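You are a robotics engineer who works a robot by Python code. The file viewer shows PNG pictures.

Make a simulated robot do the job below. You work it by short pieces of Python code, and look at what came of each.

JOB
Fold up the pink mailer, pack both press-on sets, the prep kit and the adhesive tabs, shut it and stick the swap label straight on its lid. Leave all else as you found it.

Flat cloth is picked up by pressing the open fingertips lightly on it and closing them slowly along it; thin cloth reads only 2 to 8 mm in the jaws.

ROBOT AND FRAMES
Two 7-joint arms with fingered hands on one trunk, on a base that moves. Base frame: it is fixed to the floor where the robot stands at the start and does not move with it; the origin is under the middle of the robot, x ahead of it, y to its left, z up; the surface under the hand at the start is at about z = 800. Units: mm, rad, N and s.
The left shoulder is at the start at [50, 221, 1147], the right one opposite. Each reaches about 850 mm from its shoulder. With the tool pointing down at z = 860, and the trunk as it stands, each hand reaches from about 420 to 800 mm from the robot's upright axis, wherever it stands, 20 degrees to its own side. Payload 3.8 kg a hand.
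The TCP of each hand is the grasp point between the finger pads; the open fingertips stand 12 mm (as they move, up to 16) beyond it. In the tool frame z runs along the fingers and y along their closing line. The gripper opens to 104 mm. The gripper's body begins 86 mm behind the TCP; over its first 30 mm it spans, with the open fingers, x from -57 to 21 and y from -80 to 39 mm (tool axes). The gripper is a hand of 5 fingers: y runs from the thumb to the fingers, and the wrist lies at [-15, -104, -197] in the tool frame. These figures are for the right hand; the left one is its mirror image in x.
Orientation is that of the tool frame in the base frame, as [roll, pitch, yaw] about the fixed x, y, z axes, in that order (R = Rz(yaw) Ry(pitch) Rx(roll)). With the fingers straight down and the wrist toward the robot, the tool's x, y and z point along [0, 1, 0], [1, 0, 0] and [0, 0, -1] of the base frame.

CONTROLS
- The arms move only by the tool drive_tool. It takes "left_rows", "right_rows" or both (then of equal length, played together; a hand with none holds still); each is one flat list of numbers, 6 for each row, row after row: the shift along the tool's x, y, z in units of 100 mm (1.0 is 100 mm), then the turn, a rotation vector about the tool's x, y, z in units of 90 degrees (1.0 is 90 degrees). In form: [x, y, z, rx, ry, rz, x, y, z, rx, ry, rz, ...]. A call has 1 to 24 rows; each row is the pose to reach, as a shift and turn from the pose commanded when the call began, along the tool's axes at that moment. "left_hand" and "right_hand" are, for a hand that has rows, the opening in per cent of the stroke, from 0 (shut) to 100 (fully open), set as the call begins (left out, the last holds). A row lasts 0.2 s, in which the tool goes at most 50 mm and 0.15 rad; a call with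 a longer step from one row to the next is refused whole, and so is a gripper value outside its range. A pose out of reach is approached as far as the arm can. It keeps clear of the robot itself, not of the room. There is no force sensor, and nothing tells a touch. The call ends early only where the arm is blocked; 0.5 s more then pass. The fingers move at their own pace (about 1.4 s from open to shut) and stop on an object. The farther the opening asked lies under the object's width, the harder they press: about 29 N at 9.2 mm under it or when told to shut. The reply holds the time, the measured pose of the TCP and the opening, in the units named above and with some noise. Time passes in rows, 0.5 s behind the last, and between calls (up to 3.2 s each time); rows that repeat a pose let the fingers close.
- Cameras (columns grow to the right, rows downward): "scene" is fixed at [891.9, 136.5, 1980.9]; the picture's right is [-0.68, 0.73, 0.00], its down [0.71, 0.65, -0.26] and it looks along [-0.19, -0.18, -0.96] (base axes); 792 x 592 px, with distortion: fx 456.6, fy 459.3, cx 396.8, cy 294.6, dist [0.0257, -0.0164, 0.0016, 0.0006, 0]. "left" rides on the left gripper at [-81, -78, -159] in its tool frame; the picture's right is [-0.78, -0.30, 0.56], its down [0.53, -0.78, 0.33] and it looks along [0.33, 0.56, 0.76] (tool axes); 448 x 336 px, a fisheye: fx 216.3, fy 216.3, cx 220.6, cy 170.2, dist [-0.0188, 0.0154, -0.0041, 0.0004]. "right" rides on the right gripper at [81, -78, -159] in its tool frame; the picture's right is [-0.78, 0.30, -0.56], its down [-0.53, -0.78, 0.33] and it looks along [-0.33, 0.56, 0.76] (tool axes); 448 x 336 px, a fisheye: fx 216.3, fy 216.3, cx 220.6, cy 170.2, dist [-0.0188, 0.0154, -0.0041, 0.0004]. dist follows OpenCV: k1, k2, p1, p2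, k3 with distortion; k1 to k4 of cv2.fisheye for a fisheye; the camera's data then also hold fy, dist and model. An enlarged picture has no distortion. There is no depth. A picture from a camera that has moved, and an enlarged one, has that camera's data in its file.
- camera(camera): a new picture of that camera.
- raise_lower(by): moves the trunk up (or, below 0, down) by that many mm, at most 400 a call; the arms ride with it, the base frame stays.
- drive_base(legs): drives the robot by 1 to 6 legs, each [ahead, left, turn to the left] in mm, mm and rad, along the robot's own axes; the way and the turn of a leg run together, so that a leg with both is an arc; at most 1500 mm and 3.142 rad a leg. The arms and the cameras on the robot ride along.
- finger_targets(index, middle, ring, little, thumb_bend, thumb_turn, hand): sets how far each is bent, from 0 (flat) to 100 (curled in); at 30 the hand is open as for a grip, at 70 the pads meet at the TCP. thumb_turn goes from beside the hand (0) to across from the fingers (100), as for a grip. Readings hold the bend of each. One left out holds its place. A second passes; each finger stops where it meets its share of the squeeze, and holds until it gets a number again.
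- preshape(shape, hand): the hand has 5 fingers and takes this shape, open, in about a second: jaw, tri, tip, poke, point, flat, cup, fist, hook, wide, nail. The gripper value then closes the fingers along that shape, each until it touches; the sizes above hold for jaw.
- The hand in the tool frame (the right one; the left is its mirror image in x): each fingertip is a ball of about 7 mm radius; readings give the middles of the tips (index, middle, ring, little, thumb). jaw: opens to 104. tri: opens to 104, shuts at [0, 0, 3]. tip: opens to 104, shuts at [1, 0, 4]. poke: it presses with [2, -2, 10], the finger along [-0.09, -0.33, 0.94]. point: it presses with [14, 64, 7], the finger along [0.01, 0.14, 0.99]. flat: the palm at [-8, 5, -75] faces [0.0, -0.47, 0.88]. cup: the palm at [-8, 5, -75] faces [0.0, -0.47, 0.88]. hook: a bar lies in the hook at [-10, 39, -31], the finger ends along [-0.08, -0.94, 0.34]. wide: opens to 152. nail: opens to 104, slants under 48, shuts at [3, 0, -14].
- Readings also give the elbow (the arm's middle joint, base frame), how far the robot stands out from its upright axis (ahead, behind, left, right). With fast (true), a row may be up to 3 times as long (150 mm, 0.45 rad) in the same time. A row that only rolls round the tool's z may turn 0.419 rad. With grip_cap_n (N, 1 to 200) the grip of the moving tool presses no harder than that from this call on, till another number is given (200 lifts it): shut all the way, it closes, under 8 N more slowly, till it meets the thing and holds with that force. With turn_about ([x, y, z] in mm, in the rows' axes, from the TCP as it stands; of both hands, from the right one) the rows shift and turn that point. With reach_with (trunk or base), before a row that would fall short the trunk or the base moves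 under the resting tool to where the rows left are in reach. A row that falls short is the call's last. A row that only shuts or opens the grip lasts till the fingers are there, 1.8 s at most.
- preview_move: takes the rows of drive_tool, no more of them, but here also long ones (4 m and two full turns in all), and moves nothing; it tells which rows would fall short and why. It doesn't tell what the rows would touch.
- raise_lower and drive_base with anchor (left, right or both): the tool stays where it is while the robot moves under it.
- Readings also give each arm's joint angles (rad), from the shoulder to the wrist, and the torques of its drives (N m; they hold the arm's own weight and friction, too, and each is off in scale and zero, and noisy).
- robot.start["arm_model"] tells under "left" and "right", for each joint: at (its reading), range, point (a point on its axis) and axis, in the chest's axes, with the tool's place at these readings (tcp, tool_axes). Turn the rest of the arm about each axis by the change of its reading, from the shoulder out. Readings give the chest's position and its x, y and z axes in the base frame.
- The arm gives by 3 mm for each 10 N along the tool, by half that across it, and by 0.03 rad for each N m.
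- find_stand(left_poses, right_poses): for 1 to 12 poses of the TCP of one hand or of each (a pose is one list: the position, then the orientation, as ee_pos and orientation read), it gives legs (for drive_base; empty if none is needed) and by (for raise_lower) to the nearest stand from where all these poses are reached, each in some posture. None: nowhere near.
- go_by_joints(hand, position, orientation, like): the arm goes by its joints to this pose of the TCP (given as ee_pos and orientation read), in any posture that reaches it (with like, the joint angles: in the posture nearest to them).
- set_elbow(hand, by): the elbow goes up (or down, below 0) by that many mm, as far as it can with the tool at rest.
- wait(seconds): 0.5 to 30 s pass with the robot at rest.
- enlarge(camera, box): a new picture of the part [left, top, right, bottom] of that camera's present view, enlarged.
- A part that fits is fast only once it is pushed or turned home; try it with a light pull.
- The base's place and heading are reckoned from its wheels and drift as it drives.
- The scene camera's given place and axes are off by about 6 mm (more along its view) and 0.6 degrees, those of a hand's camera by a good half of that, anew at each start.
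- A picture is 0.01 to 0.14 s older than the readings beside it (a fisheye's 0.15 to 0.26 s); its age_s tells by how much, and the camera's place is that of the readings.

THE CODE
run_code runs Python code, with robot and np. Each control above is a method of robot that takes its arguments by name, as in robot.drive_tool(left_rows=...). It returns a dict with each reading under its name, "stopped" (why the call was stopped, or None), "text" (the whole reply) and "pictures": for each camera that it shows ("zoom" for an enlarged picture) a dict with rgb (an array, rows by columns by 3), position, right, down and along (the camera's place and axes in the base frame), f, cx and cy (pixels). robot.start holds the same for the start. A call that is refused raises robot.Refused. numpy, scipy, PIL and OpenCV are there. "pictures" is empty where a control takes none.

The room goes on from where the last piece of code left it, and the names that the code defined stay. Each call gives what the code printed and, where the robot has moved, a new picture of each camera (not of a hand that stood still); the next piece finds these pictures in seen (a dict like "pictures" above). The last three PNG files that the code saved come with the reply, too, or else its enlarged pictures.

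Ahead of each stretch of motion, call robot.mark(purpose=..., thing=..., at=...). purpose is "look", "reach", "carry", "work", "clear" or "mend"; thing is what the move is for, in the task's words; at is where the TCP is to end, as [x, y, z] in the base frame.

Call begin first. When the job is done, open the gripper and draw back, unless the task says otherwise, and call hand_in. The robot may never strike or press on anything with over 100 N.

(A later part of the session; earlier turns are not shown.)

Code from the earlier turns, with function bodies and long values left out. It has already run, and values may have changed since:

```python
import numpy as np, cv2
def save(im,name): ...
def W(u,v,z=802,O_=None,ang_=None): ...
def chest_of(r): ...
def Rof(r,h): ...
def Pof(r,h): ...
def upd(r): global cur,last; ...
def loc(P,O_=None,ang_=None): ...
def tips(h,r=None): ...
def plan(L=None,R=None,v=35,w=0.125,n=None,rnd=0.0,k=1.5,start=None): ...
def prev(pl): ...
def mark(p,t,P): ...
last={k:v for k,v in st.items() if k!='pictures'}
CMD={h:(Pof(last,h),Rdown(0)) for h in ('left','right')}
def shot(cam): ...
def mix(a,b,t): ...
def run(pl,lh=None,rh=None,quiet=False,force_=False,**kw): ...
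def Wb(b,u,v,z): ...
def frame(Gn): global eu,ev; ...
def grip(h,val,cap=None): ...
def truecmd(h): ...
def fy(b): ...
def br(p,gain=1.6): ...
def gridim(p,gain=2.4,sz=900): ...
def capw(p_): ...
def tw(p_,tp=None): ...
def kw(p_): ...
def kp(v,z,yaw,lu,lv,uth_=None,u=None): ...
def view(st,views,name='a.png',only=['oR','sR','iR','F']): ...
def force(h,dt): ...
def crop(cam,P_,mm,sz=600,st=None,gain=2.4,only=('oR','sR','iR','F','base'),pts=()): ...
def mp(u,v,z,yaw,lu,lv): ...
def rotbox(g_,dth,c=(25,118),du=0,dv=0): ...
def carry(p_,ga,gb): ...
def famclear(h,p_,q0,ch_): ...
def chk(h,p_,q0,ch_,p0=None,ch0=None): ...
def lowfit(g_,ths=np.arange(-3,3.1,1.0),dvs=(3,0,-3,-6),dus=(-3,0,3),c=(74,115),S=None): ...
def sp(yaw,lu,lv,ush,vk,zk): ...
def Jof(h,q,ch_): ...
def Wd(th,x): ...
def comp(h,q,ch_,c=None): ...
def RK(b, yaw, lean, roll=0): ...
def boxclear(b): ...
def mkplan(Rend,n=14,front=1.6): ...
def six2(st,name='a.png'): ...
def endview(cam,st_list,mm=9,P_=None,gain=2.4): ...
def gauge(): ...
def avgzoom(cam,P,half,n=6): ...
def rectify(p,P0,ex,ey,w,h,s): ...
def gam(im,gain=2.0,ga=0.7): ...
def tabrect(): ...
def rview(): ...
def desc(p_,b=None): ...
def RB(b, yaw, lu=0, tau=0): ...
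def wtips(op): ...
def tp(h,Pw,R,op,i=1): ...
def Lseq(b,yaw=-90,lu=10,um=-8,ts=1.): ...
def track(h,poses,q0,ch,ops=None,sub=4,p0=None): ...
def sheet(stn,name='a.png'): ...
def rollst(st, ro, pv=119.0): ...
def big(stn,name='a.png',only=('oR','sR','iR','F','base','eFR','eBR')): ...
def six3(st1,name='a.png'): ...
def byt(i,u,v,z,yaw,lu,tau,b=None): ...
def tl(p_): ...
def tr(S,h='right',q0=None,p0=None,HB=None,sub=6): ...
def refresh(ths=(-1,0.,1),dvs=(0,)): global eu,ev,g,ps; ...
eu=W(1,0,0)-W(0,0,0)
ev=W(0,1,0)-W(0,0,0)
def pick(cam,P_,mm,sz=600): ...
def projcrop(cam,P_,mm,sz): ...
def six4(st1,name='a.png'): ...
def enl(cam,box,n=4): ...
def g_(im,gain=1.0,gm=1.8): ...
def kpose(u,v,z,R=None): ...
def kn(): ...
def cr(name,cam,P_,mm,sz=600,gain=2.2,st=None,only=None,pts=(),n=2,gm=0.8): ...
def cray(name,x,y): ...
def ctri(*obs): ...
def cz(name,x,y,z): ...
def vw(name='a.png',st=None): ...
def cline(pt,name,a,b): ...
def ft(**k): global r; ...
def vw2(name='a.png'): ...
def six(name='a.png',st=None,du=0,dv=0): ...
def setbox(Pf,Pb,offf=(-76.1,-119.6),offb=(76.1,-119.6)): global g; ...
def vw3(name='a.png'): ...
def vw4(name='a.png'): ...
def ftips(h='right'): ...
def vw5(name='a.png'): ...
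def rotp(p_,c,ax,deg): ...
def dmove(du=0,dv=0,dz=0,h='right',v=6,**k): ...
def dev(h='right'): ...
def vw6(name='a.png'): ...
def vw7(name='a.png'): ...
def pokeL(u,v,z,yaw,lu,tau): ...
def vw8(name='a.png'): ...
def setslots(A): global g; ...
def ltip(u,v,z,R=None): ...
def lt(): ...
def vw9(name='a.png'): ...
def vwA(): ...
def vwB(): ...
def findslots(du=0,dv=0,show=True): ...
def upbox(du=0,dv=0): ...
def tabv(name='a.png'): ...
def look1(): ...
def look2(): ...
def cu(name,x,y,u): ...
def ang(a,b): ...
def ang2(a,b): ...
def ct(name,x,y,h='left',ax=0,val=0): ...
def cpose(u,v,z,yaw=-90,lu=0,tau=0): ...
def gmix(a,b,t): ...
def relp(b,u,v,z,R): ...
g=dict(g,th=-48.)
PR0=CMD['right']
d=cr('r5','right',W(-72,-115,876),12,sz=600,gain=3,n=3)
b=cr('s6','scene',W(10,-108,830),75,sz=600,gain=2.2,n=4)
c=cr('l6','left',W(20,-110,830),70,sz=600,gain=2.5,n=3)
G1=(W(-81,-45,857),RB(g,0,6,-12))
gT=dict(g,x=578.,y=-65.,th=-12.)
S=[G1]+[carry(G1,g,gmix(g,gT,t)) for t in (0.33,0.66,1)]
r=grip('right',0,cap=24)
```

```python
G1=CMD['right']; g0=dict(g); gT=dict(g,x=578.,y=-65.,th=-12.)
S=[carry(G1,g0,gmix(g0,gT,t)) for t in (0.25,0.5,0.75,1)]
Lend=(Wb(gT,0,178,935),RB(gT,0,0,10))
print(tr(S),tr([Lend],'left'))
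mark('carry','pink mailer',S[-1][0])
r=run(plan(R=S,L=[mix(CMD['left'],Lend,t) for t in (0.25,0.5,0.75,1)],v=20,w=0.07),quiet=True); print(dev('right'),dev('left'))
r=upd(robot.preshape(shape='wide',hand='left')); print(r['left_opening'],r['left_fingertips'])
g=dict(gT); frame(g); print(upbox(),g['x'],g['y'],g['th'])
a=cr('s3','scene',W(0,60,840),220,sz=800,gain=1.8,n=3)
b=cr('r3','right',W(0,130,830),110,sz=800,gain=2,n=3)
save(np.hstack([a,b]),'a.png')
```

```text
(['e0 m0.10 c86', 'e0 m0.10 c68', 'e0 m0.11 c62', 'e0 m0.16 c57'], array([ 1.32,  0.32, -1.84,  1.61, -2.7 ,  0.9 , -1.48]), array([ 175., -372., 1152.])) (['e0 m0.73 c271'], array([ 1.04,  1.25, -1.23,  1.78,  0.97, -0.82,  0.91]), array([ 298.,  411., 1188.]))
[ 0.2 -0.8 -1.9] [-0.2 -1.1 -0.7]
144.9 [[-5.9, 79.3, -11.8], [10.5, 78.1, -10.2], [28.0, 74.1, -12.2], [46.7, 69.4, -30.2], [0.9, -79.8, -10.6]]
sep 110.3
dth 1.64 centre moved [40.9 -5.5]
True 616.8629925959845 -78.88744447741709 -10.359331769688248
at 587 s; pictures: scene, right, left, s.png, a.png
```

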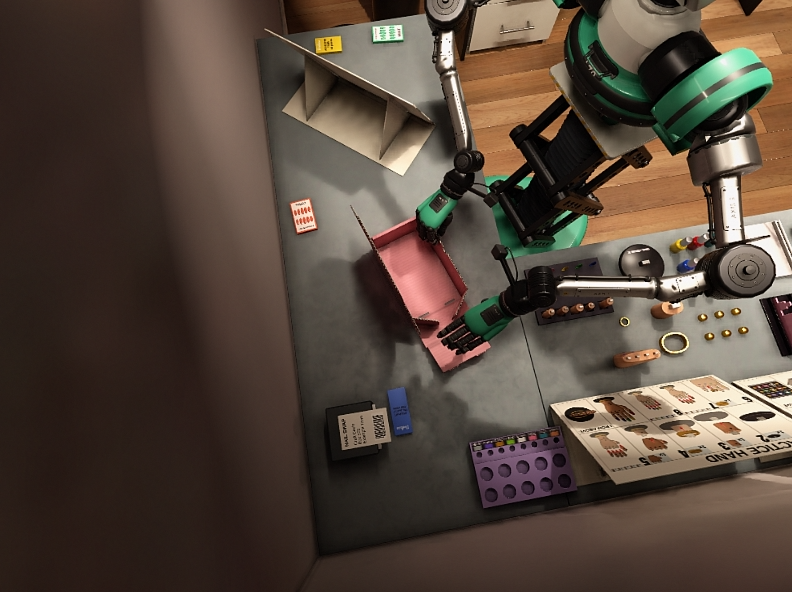

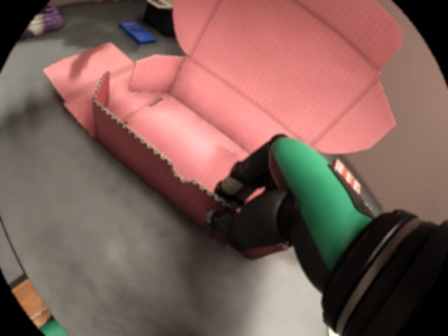

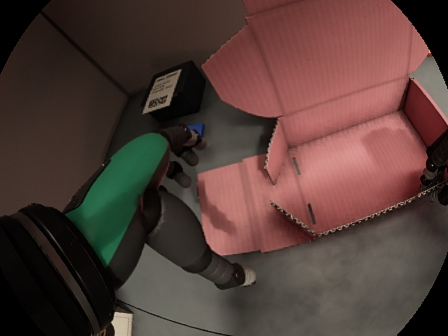

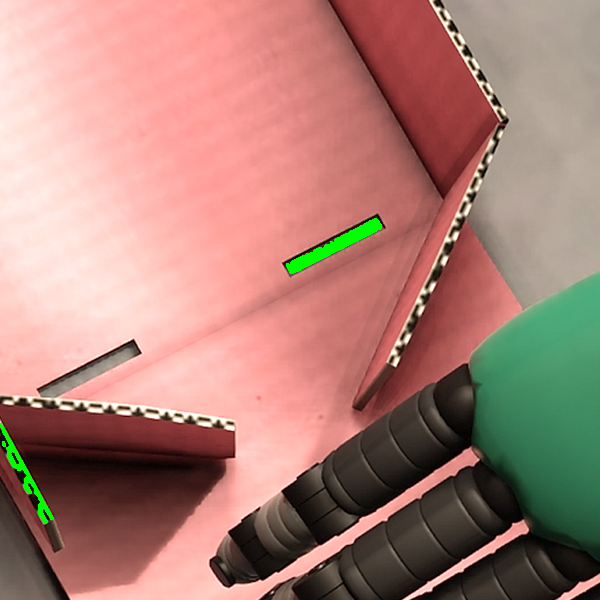

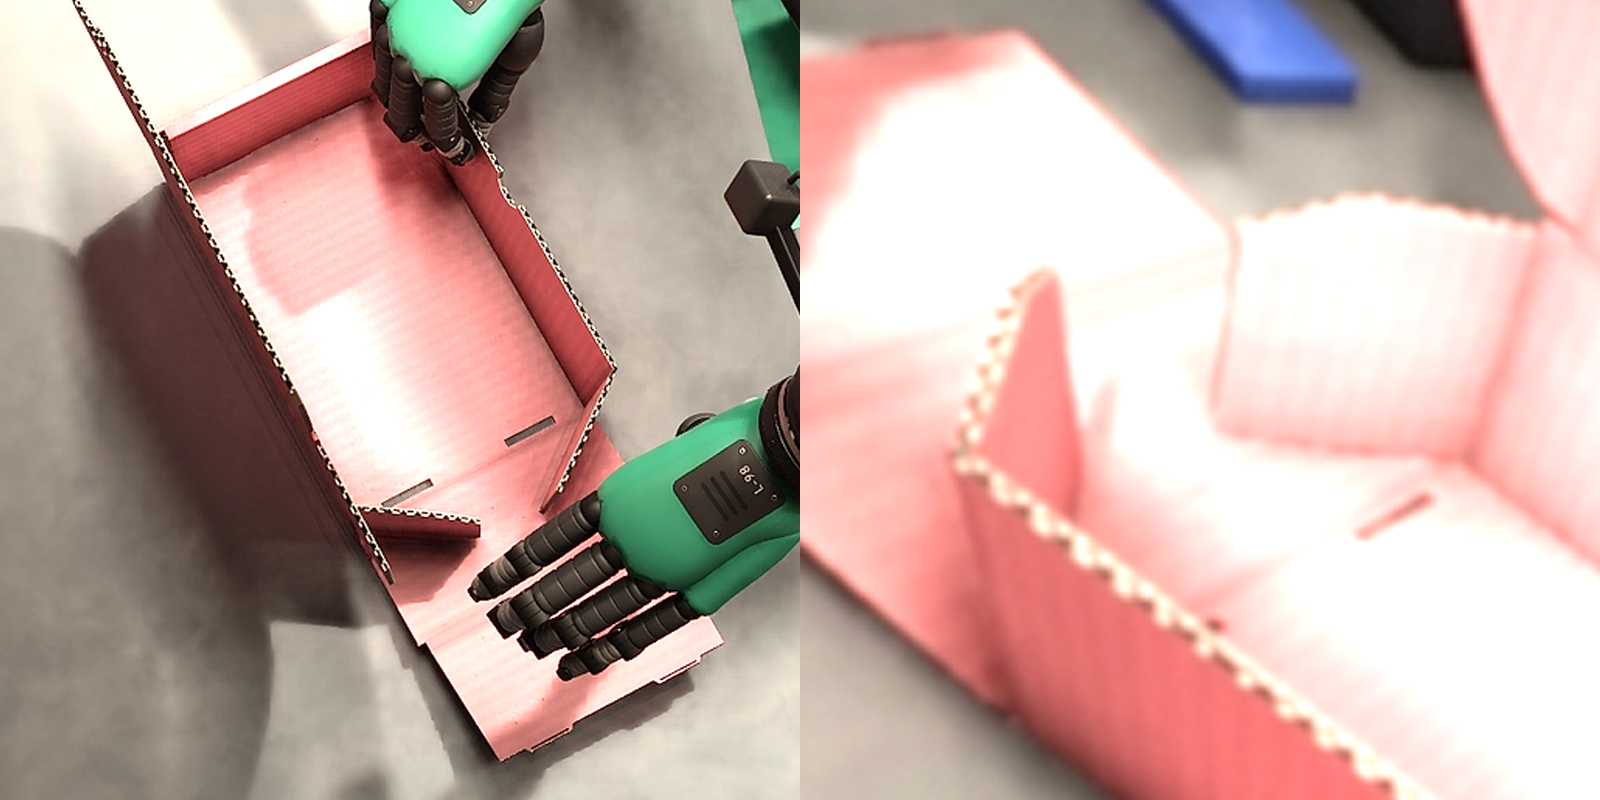

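```python
setslots([cz('s3',x,y,804) for x,y in ((553,420),(507,442),(431,483),(385,505))])
g.update(F=83.5,B=83.5,eFL=58,eBL=58,oL=8,sL=0,iL=0,sR=80,iR=100)
k=dict(st=g,only=('eFL','eBL','oL','iL','F','B','base'))
a=cr('s3','scene',W(0,170,830),130,sz=620,gain=1.8,n=3,**k)
b=cr('l3','left',W(0,170,830),110,sz=620,gain=2.2,n=3,**k)
c=cr('r3','right',W(0,170,830),110,sz=620,gain=1.3,n=3,**k)
save(np.hstack([a,b,c]),'a.png'); print(g)
```

```text
dth -9.22 centre moved [-34.3  -5. ]
{'x': np.float64(582.2091762090014), 'y': np.float64(-77.64871634290485), 'z': 803.0, 'th': np.float64(-19.58365038021942), 'F': 83.5, 'eFL': 58, 'eFR': 90, 'B': 83.5, 'eBL': 58, 'oL': 8, 'rL': 3, 'eBR': 90, 'lid': -2, 'oR': 90, 'dL': 0.6678078301980896, 'sR': 80, 'iR': 100, 'sL': 0, 'iL': 0}
at 587 s; pictures: a.png
```

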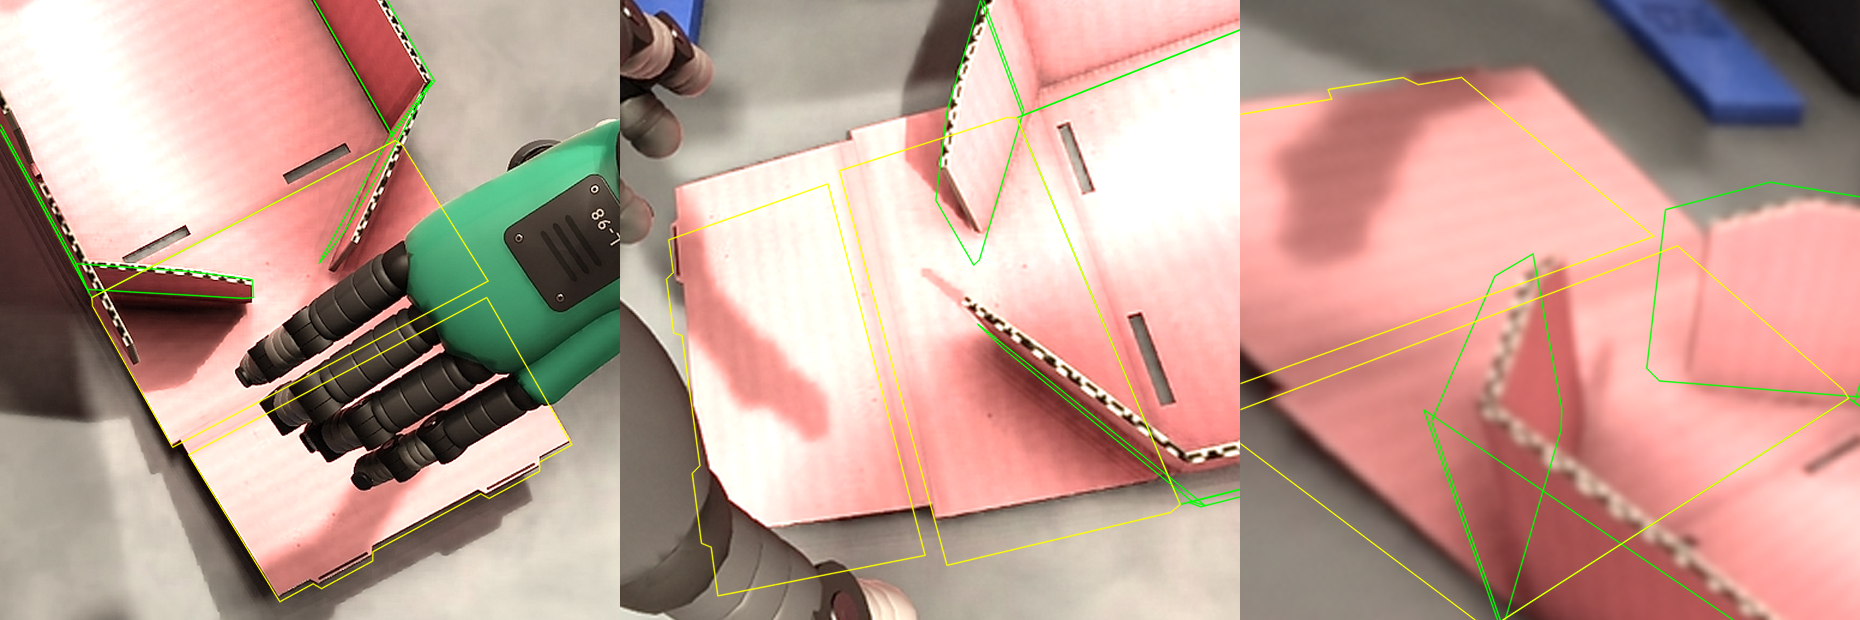

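```python
for nm,s_,l_ in [('slotF front',(347,148),(1166-620,403)),('slotF rear',(286,179),(1135-620,316)),('slotB front',(187,230),(1089-620,191)),('slotB rear',(125,261),(1063-620,125)),
   ('panel rear corner',(277,596),(677-620,189)),('outer rear corner',(172,444),(848-620,131)),('F top corner',(429,82),(1186-620,457)),('earF tip',(355,242),(966-620,299)),('earB tip',(250,283),(945-620,165))]:
    X,e=ctri(('s3',)+s_,('l3',)+l_); print(nm,loc(X).round(1),e)
print(loc(tips('right')).round(),dev('right'))
b=cr('r3','right',W(-75,60,815),70,sz=700,gain=1.8,n=3)
c=cr('s6','scene',W(10,-108,830),75,sz=700,gain=2.2,n=4)
save(np.hstack([b,c]),'a.png')
```

```text
slotF front [-49.3 113.2 821.9] [2.1, 2.1]
slotF rear [-20.5 111.6 818.2] [2.8, 2.8]
slotB front [ 27.1 109.8 815.8] [4.1, 4.1]
slotB rear [ 56.5 108.8 814.2] [4.5, 4.5]
panel rear corner [ 75.6 260.  840.8] [8.2, 8.2]
outer rear corner [ 79.8 186.3 828.5] [6.4, 6.4]
F top corner [-74.9 117.1 893.9] [1.9, 1.9]
earF tip [-19.  155.8 875.6] [4.4, 4.4]
earB tip [ 25.7 149.8 872.6] [4.9, 4.9]
[[-74. -39. 853.]
 [-73. -55. 851.]
 [-72. -72. 851.]
 [-71. -88. 859.]
 [-87. -46. 853.]] [-0.1 -0.7 -1.8]
at 587 s; pictures: a.png
```

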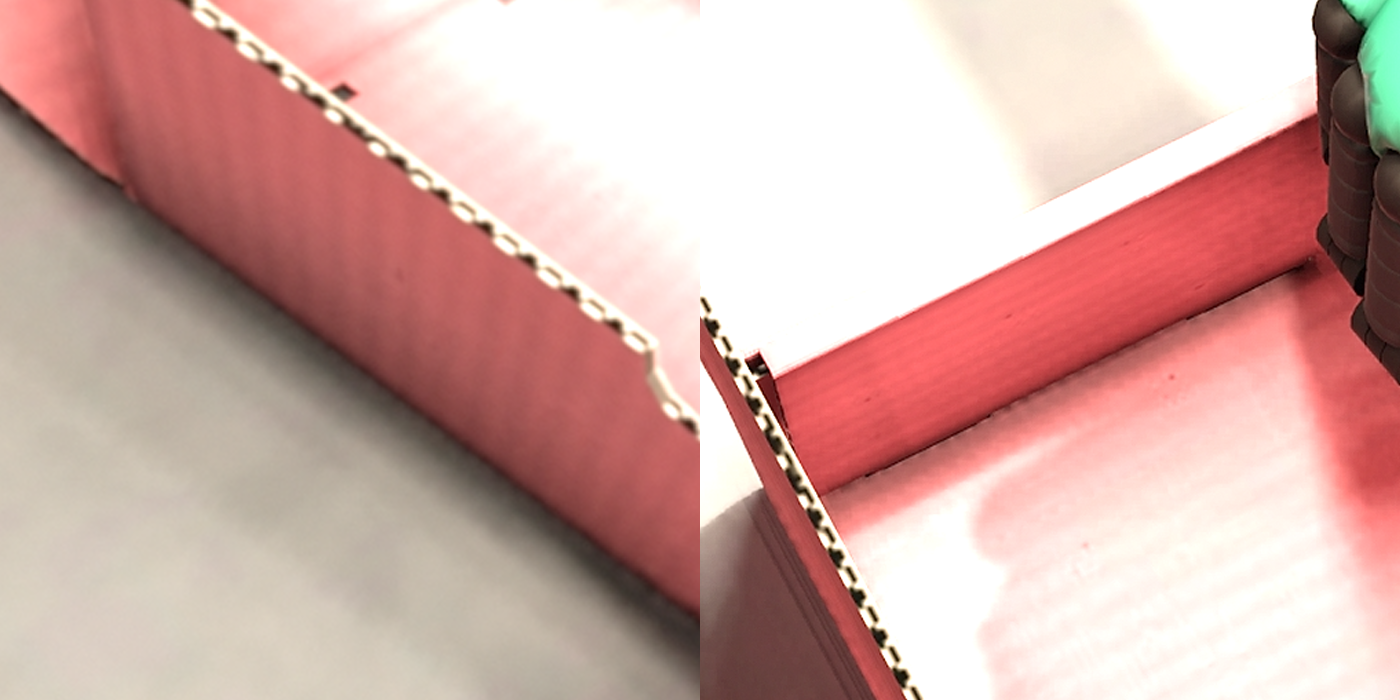

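```python
a=cr('s3','scene',W(0,20,830),190,sz=900,gain=1.6,n=3)
b=cr('r3','right',W(-20,90,830),110,sz=900,gain=1.4,n=3)
save(np.hstack([a,b]),'a.png')
b=cr('l3','left',W(0,60,830),130,sz=900,gain=2.0,n=3)
save(b,'b.png')
```

```text
at 587 s; pictures: a.png, b.png
```

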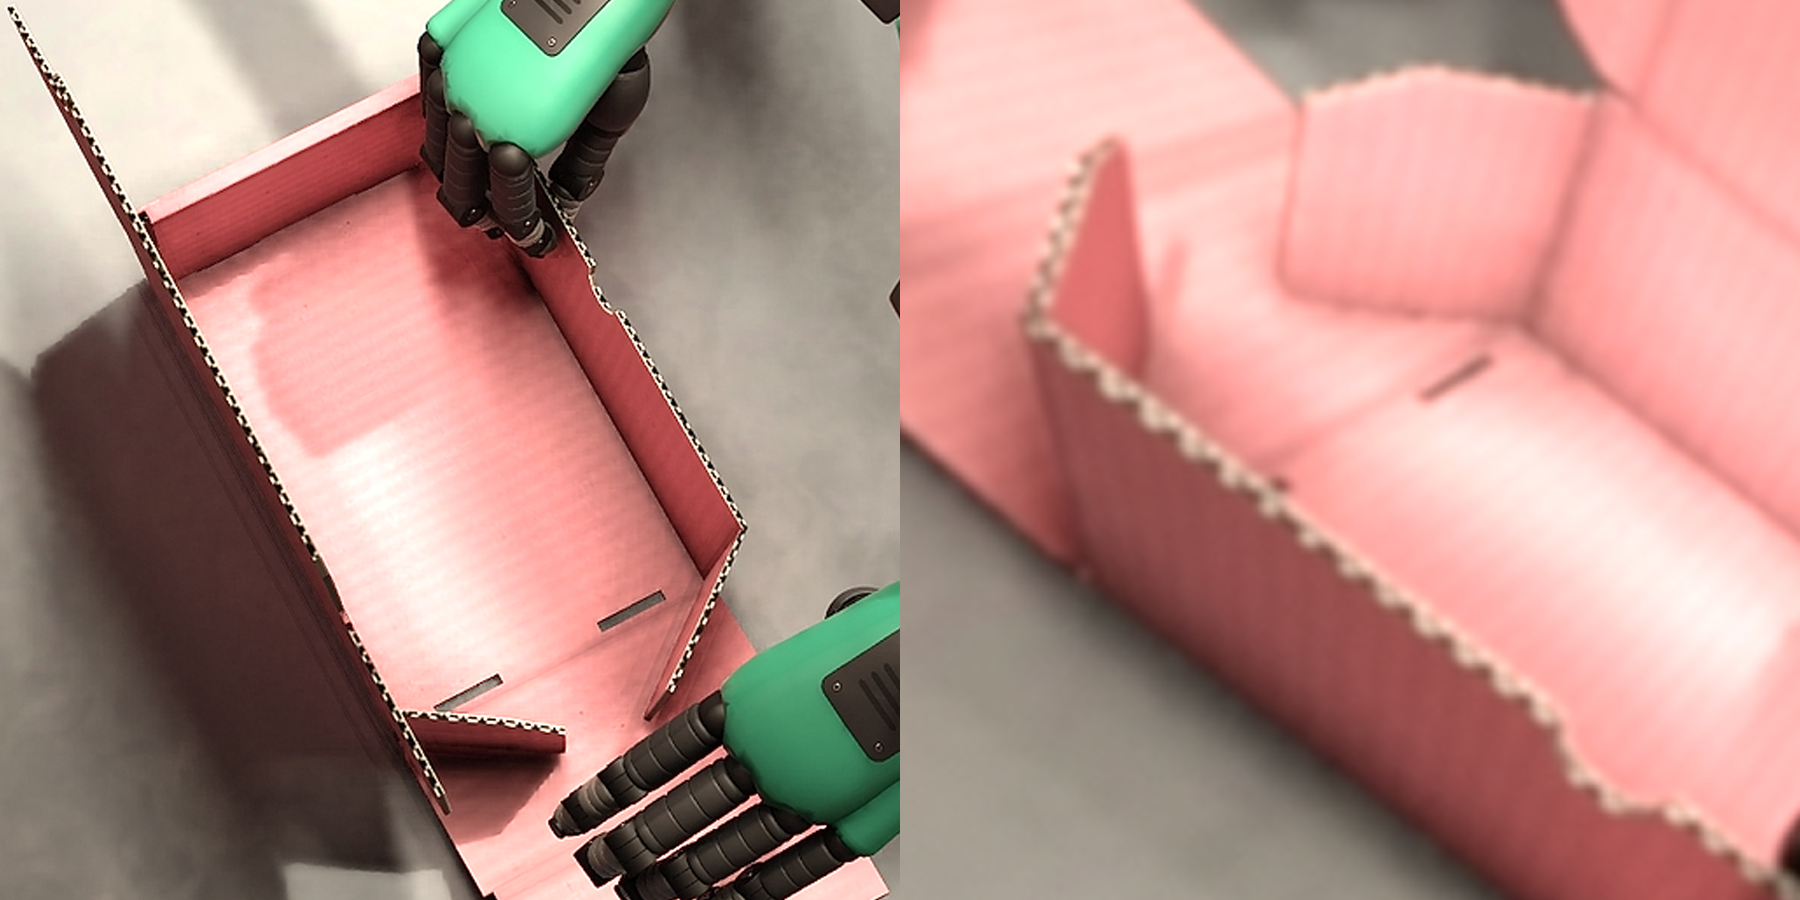

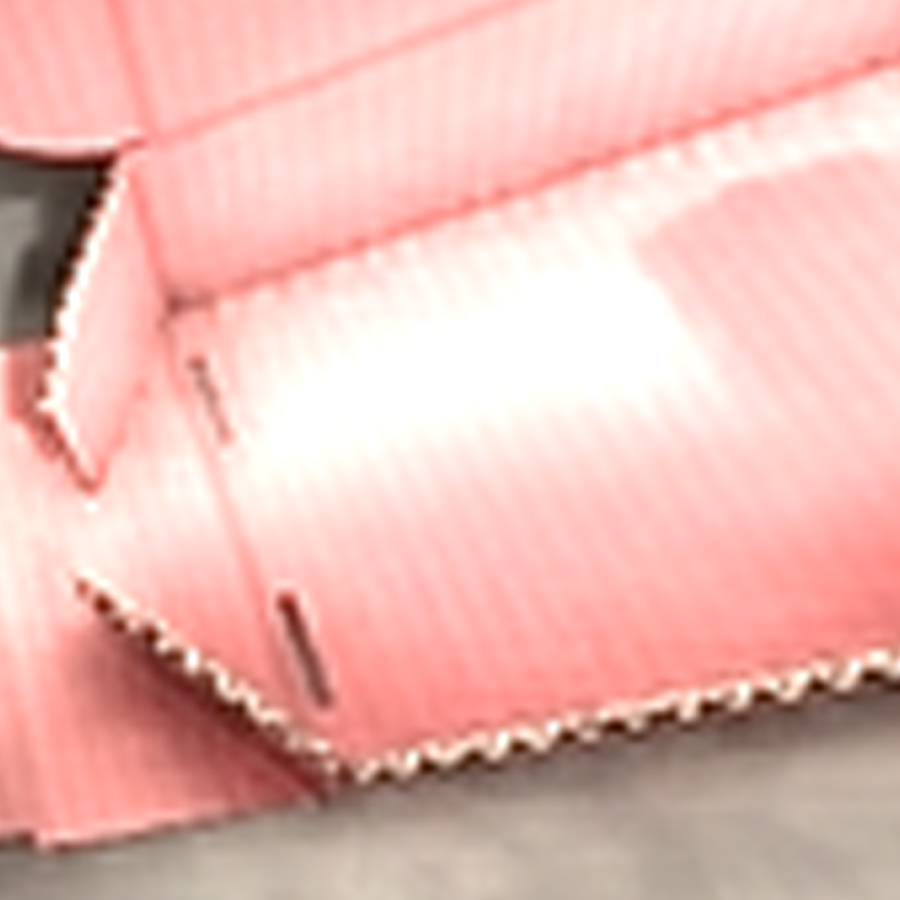

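```python
R_=lambda x,y:('r3',x-900,y)
for nm,obs in [('slotB front',[('s3',499,679),R_(1424,398),('l3',228,440)]),('slotB rear',[('s3',437,708),R_(1490,359),('l3',197,360)]),('F top corner',[('s3',743,527),R_(1036,328),('l3',345,775)]),
   ('notch L',[('s3',621,314),R_(1552,722)]),('notch R',[('s3',591,264),R_(1672,803)]),('earB tip',[('s3',564,733),R_(1305,98),('l3',47,402)]),('earF tip',[('s3',670,692),R_(1105,143),('l3',82,582)])]:
    out=[]
    for pair in ([0,1],[0,2],[1,2]):
        if max(pair)<len(obs): X,e=ctri(*[obs[i] for i in pair]); out.append((loc(X).round(1).tolist(),e[0]))
    print(nm,out)
print(loc(np.array(shot('right')['position'])).round(),loc(np.array(shot('left')['position'])).round())
```

```text
slotB front [([27.8, 107.8, 805.4], 5.1), ([27.8, 110.0, 817.3], 4.2), ([35.1, 105.3, 801.8], 0.8)]
slotB rear [([56.4, 106.5, 804.6], 5.0), ([56.2, 108.6, 816.0], 4.3), ([64.6, 104.0, 800.9], 1.0)]
F top corner [([-77.2, 112.3, 875.5], 3.6), ([-74.5, 117.1, 894.0], 1.0), ([-70.6, 115.0, 869.4], 0.3)]
notch L [([-81.0, 11.4, 874.0], 1.1)]
notch R [([-81.0, -12.3, 874.8], 0.1)]
earB tip [([25.9, 148.9, 862.9], 5.6), ([26.5, 150.0, 876.2], 5.4), ([36.0, 147.4, 859.6], 1.9)]
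earF tip [([-20.5, 155.2, 861.5], 4.2), ([-19.2, 155.5, 872.5], 4.6), ([-13.9, 153.7, 859.4], 1.6)]
[-182.  -14. 1019.] [-103.  125. 1107.]
at 587 s; pictures: none, as the robot has not moved
```

```python
print([loc(cz('l3',x,y,804.2)).round(1).tolist() for x,y in ((325,705),(287,597),(228,440),(197,360))])
print([loc(cz('r3',x-900,y,804.2)).round(1).tolist() for x,y in ((1424,398),(1490,359))])
T=tips('left')
a=cr('l4','left',T[4],25,sz=600,gain=2.5,n=2,pts=list(T)); b=cr('l5','left',T[0],25,sz=600,gain=2.5,n=2,pts=list(T)); c=cr('s4','scene',T[1],40,sz=600,gain=2.5,n=3,pts=list(T))
save(np.hstack([a,b,c]),'a.png')
print(last['robot x, y, heading'],last['chest position'])
```

```text
[[-44.7, 110.1, 804.2], [-15.1, 107.8, 804.2], [34.7, 104.9, 804.2], [63.7, 103.5, 804.2]]
[[31.9, 104.3, 804.2], [59.7, 102.6, 804.2]]
[2.6, 0.9, -0.368] [-12.4, 5.6, 1247.2]
at 587 s; pictures: a.png
```

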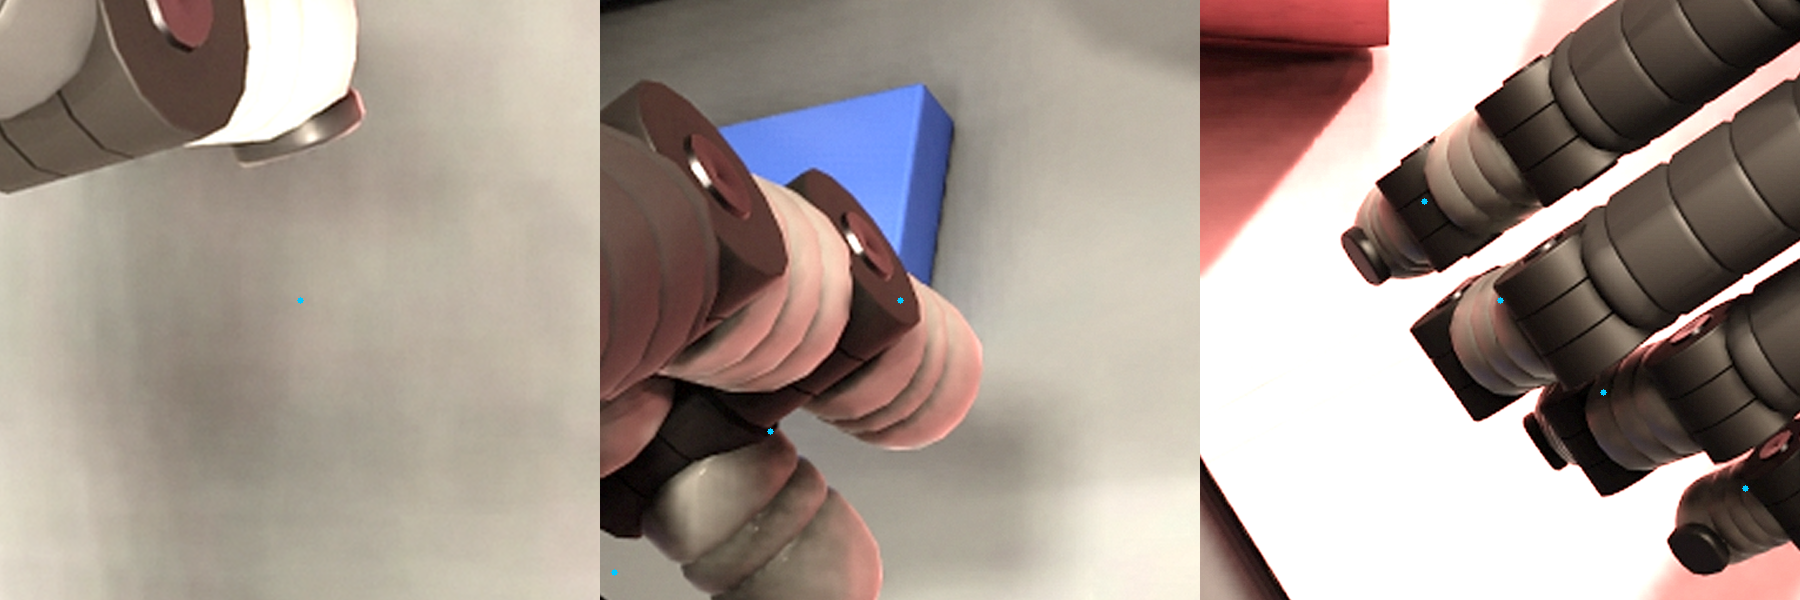

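```python
r=upd(robot.wait(seconds=0.8)); print(r['left_opening'],r['left_fingertips'],r['right_fingertips'],r['right_bend'])
a=cr('s3','scene',W(0,112,804),85,sz=700,gain=1.6,n=3,pts=[W(u,112,804) for u in (-54,-25,25,54)])
b=cr('l3','left',W(0,112,804),70,sz=700,gain=1.8,n=3,pts=[W(u,112,804) for u in (-54,-25,25,54)])
save(np.hstack([a,b]),'a.png')
```

```text
151.1 [[-6.1, 83.3, -14.1], [11.4, 82.9, -13.6], [27.7, 84.5, -17.2], [46.6, 77.1, -38.1], [0.1, -83.6, -14.7]] [[6.1, 5.9, 2.6], [-10.6, 4.0, 3.0], [-27.6, 2.3, -1.2], [-41.7, 1.9, -12.8], [-0.2, -6.2, 1.7]] [70.0, 71.0, 72.0, 72.0, 69.0, 100.0]
at 588 s; pictures: scene, left, a.png
```

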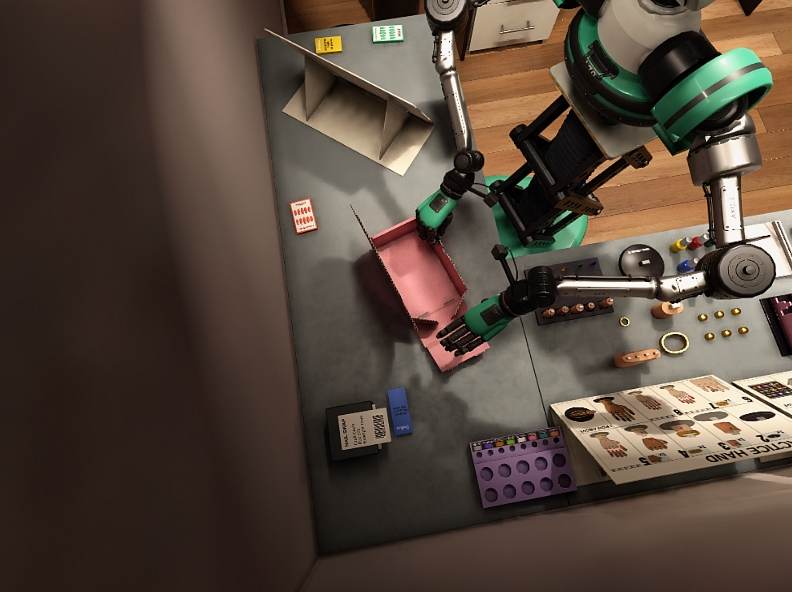

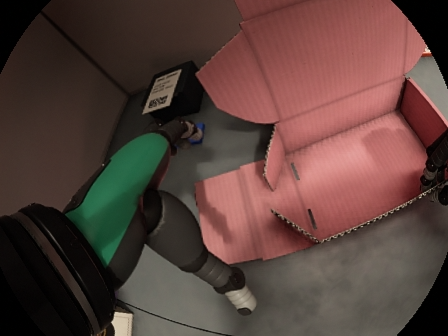

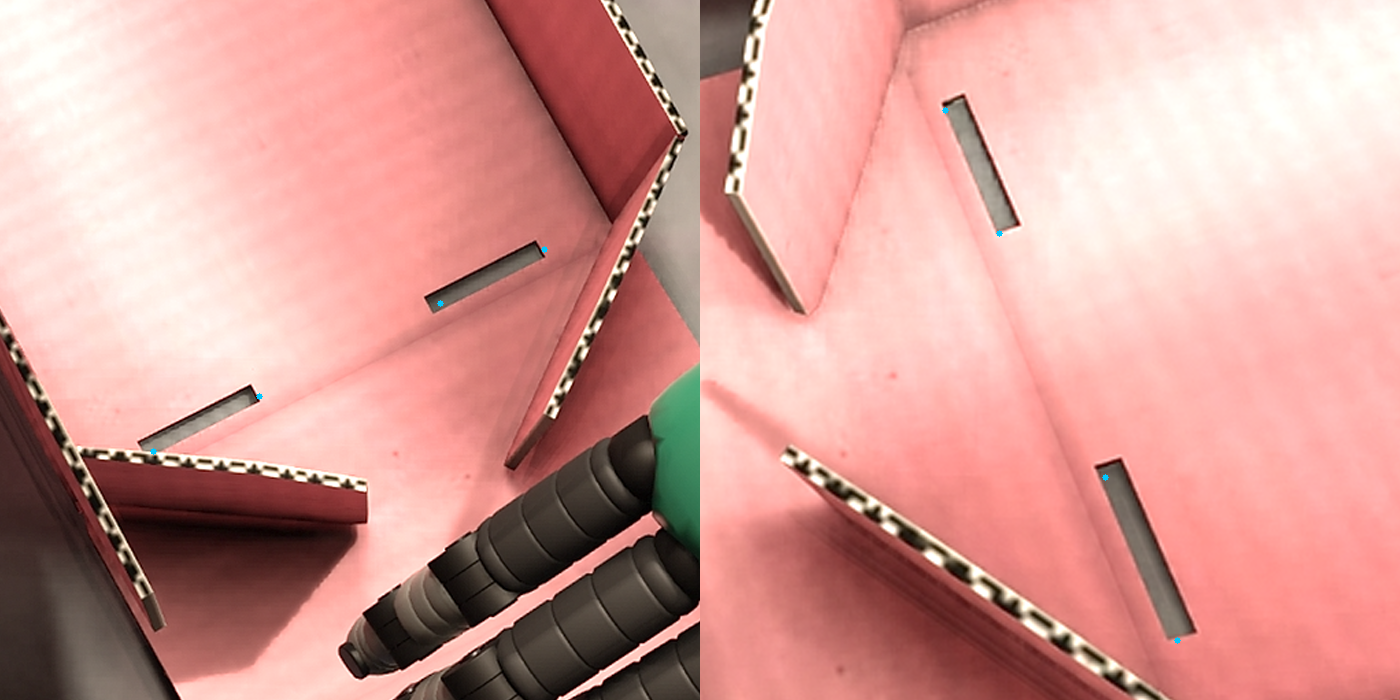

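```python
setslots([cz('s3',x,y,804) for x,y in ((541,249),(430,304),(255,393),(143,449))])
RE=RB(g,3,0,10)
def EP(v,z=856,u=0): return (W(u,v,z),RE)
print(tr([EP(175),EP(92),EP(68)],'left'))
c_=EP(68); print('Lcam',loc(c_[0]+RE@[-81,-78,-159]).round(),'Lwrist',loc(c_[0]+RE@[15,-104,-197]).round(),'Rcam',loc(Pof(last,'right')+Rof(last,'right')@[84,-85,-168]).round(),'Rwrist',loc(Pof(last,'right')+Rof(last,'right')@[-15,-104,-197]).round())
mark('work','left ears of the mailer',EP(100)[0])
r=run(plan(L=[EP(178,925),EP(178,880),EP(172,857)],v=14),lh=35,quiet=True); print(r['left_opening'],loc(tips('left')).round())
r=run(plan(L=[EP(112,856)],v=12),quiet=True); print(dev('left'),loc(tips('left')).round())
def lookE():
    k=dict(pts=[W(u,112,804) for u in (-54,-25,25,54)])
    a=cr('s3','scene',W(0,100,840),120,sz=620,gain=1.7,n=2,**k)
    b=cr('l3','left',W(0,100,850),90,sz=620,gain=2.0,n=2,**k)
    c=cr('r3','right',W(0,100,850),95,sz=620,gain=1.5,n=2,**k)
    save(np.hstack([a,b,c]),'a.png')
lookE()
```

```text
dth -0.54 centre moved [ 0.3 -1.1]
(['e0 m1.03 c265', 'e0 m0.95 c279', 'e0 m0.95 c283'], array([ 0.99,  0.86, -1.28,  1.57,  0.74, -0.82,  1.02]), array([ 340.,  325., 1127.]))
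Lcam [ -74.   12. 1027.] Lwrist [-105.  112. 1048.] Rcam [-190.  -17. 1027.] Rwrist [-192. -121. 1033.]
53.2 [[ 33. 168. 854.]
 [ 33. 185. 851.]
 [ 33. 201. 853.]
 [ 33. 218. 862.]
 [-35. 171. 854.]]
[-1.   0.9  1.1] [[ 33. 108. 854.]
 [ 32. 124. 850.]
 [ 32. 141. 853.]
 [ 33. 158. 862.]
 [-36. 112. 856.]]
at 593 s; pictures: scene, left, a.png
```

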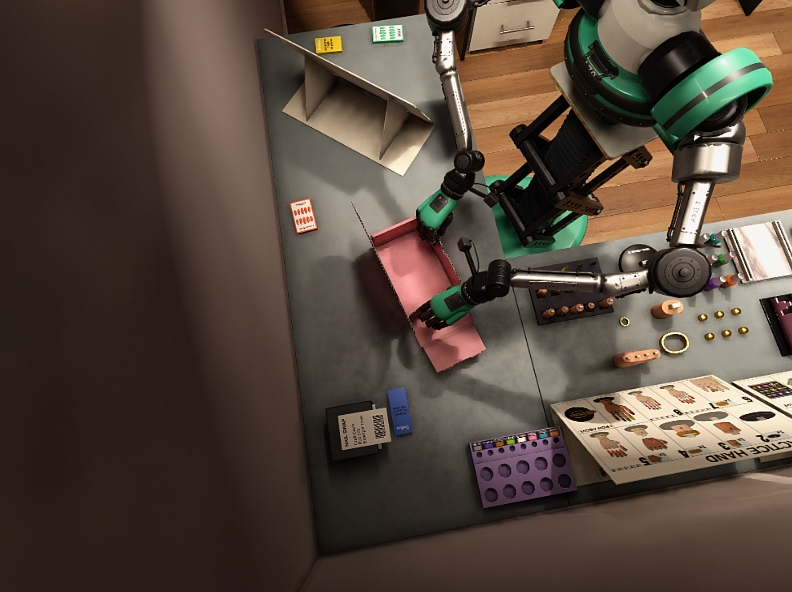

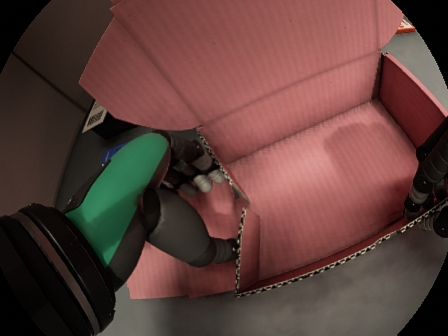

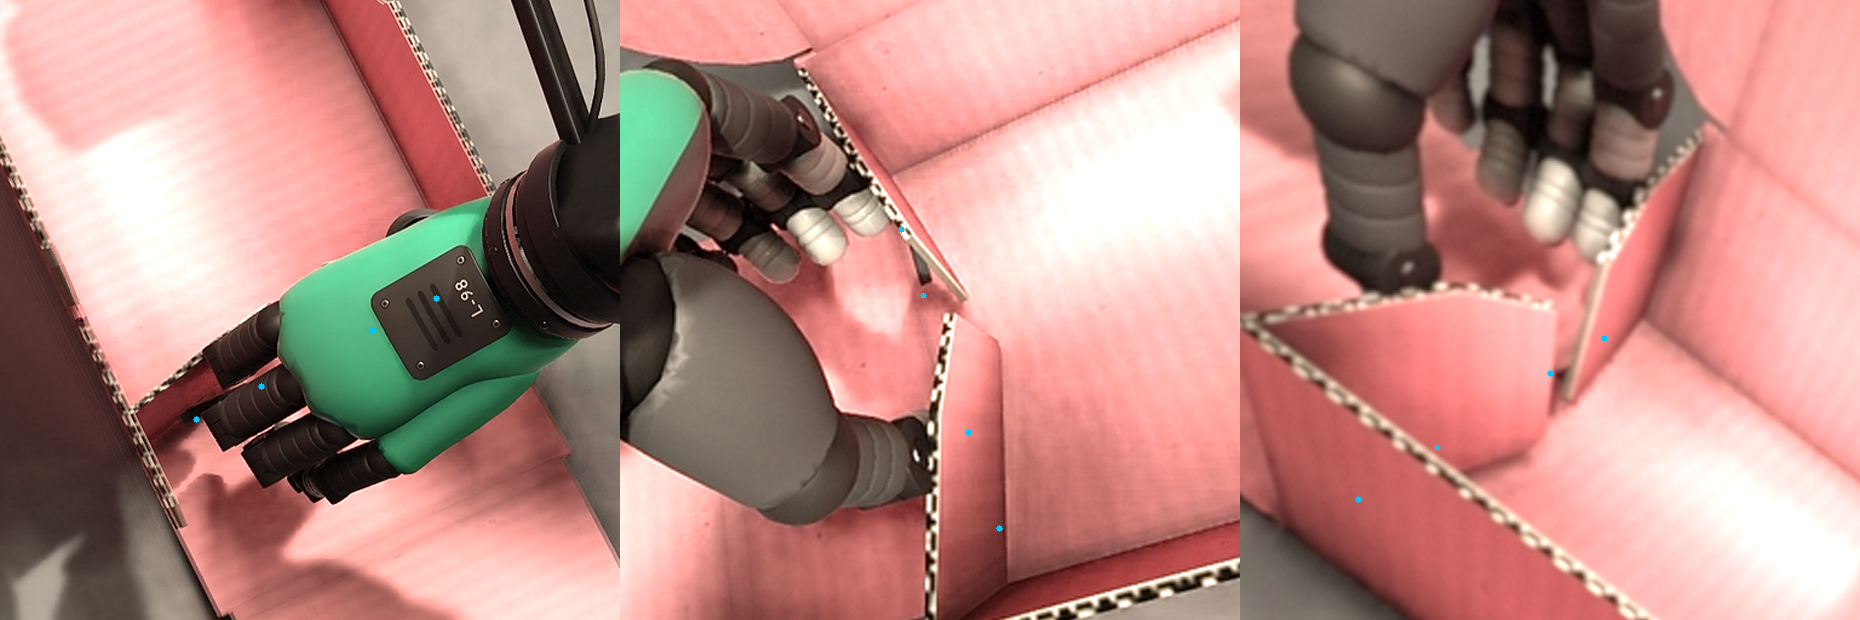

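```python
r=run(plan(L=[EP(88,857,2)],v=12),quiet=True)
r=run(plan(L=[EP(74,857,2)],v=5),lh=62,quiet=True); print(r['left_opening'],dev('left'),loc(tips('left')).round())
lookE()
```

```text
91.8 [-0.5 -0.7  1.1] [[ 45.  69. 851.]
 [ 48.  86. 851.]
 [ 55. 103. 853.]
 [ 51. 121. 867.]
 [-31.  71. 853.]]
at 597 s; pictures: scene, left, a.png
```

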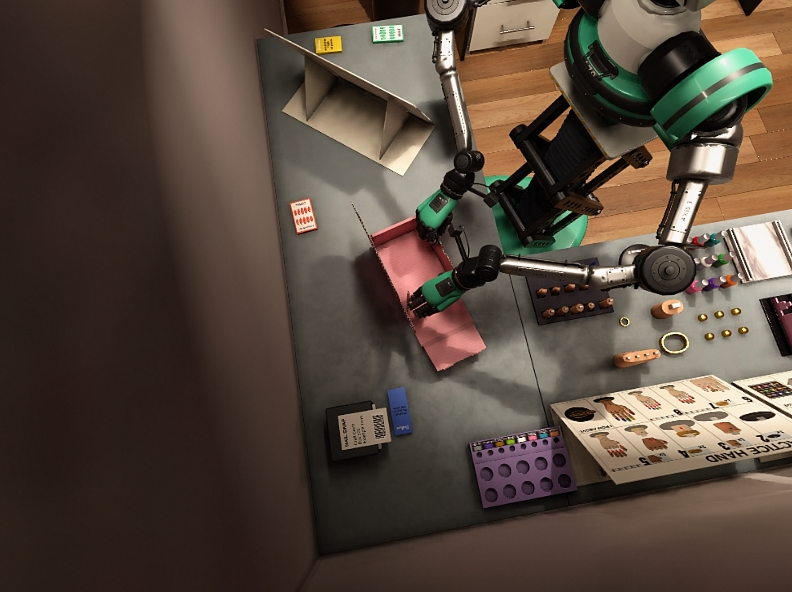

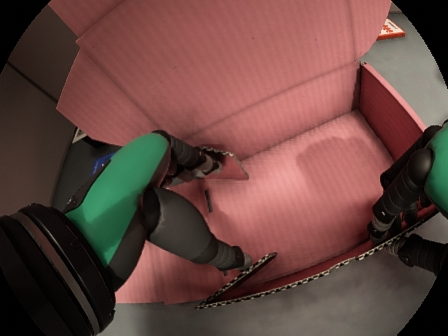

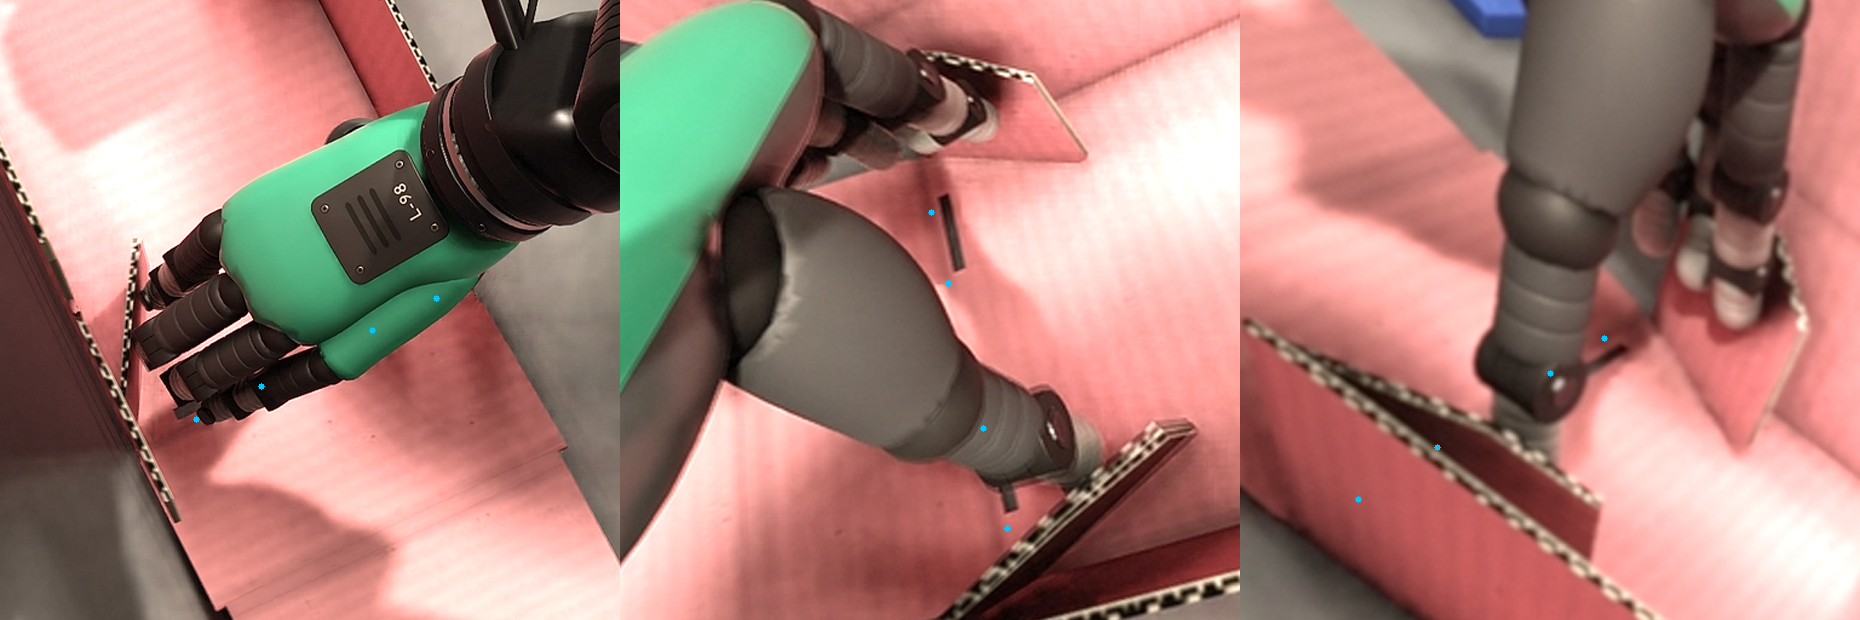

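```python
r=run(plan(L=[EP(70,857,3)],v=2),lh=73,quiet=True); print(r['left_opening'],dev('left'),loc(tips('left')).round())
lookE()
```

```text
116.8 [-0.5  0.7  0.7] [[ 70.  69. 860.]
 [ 65.  85. 854.]
 [ 64. 102. 855.]
 [ 58. 119. 870.]
 [-57.  67. 857.]]
at 600 s; pictures: scene, left, a.png
```

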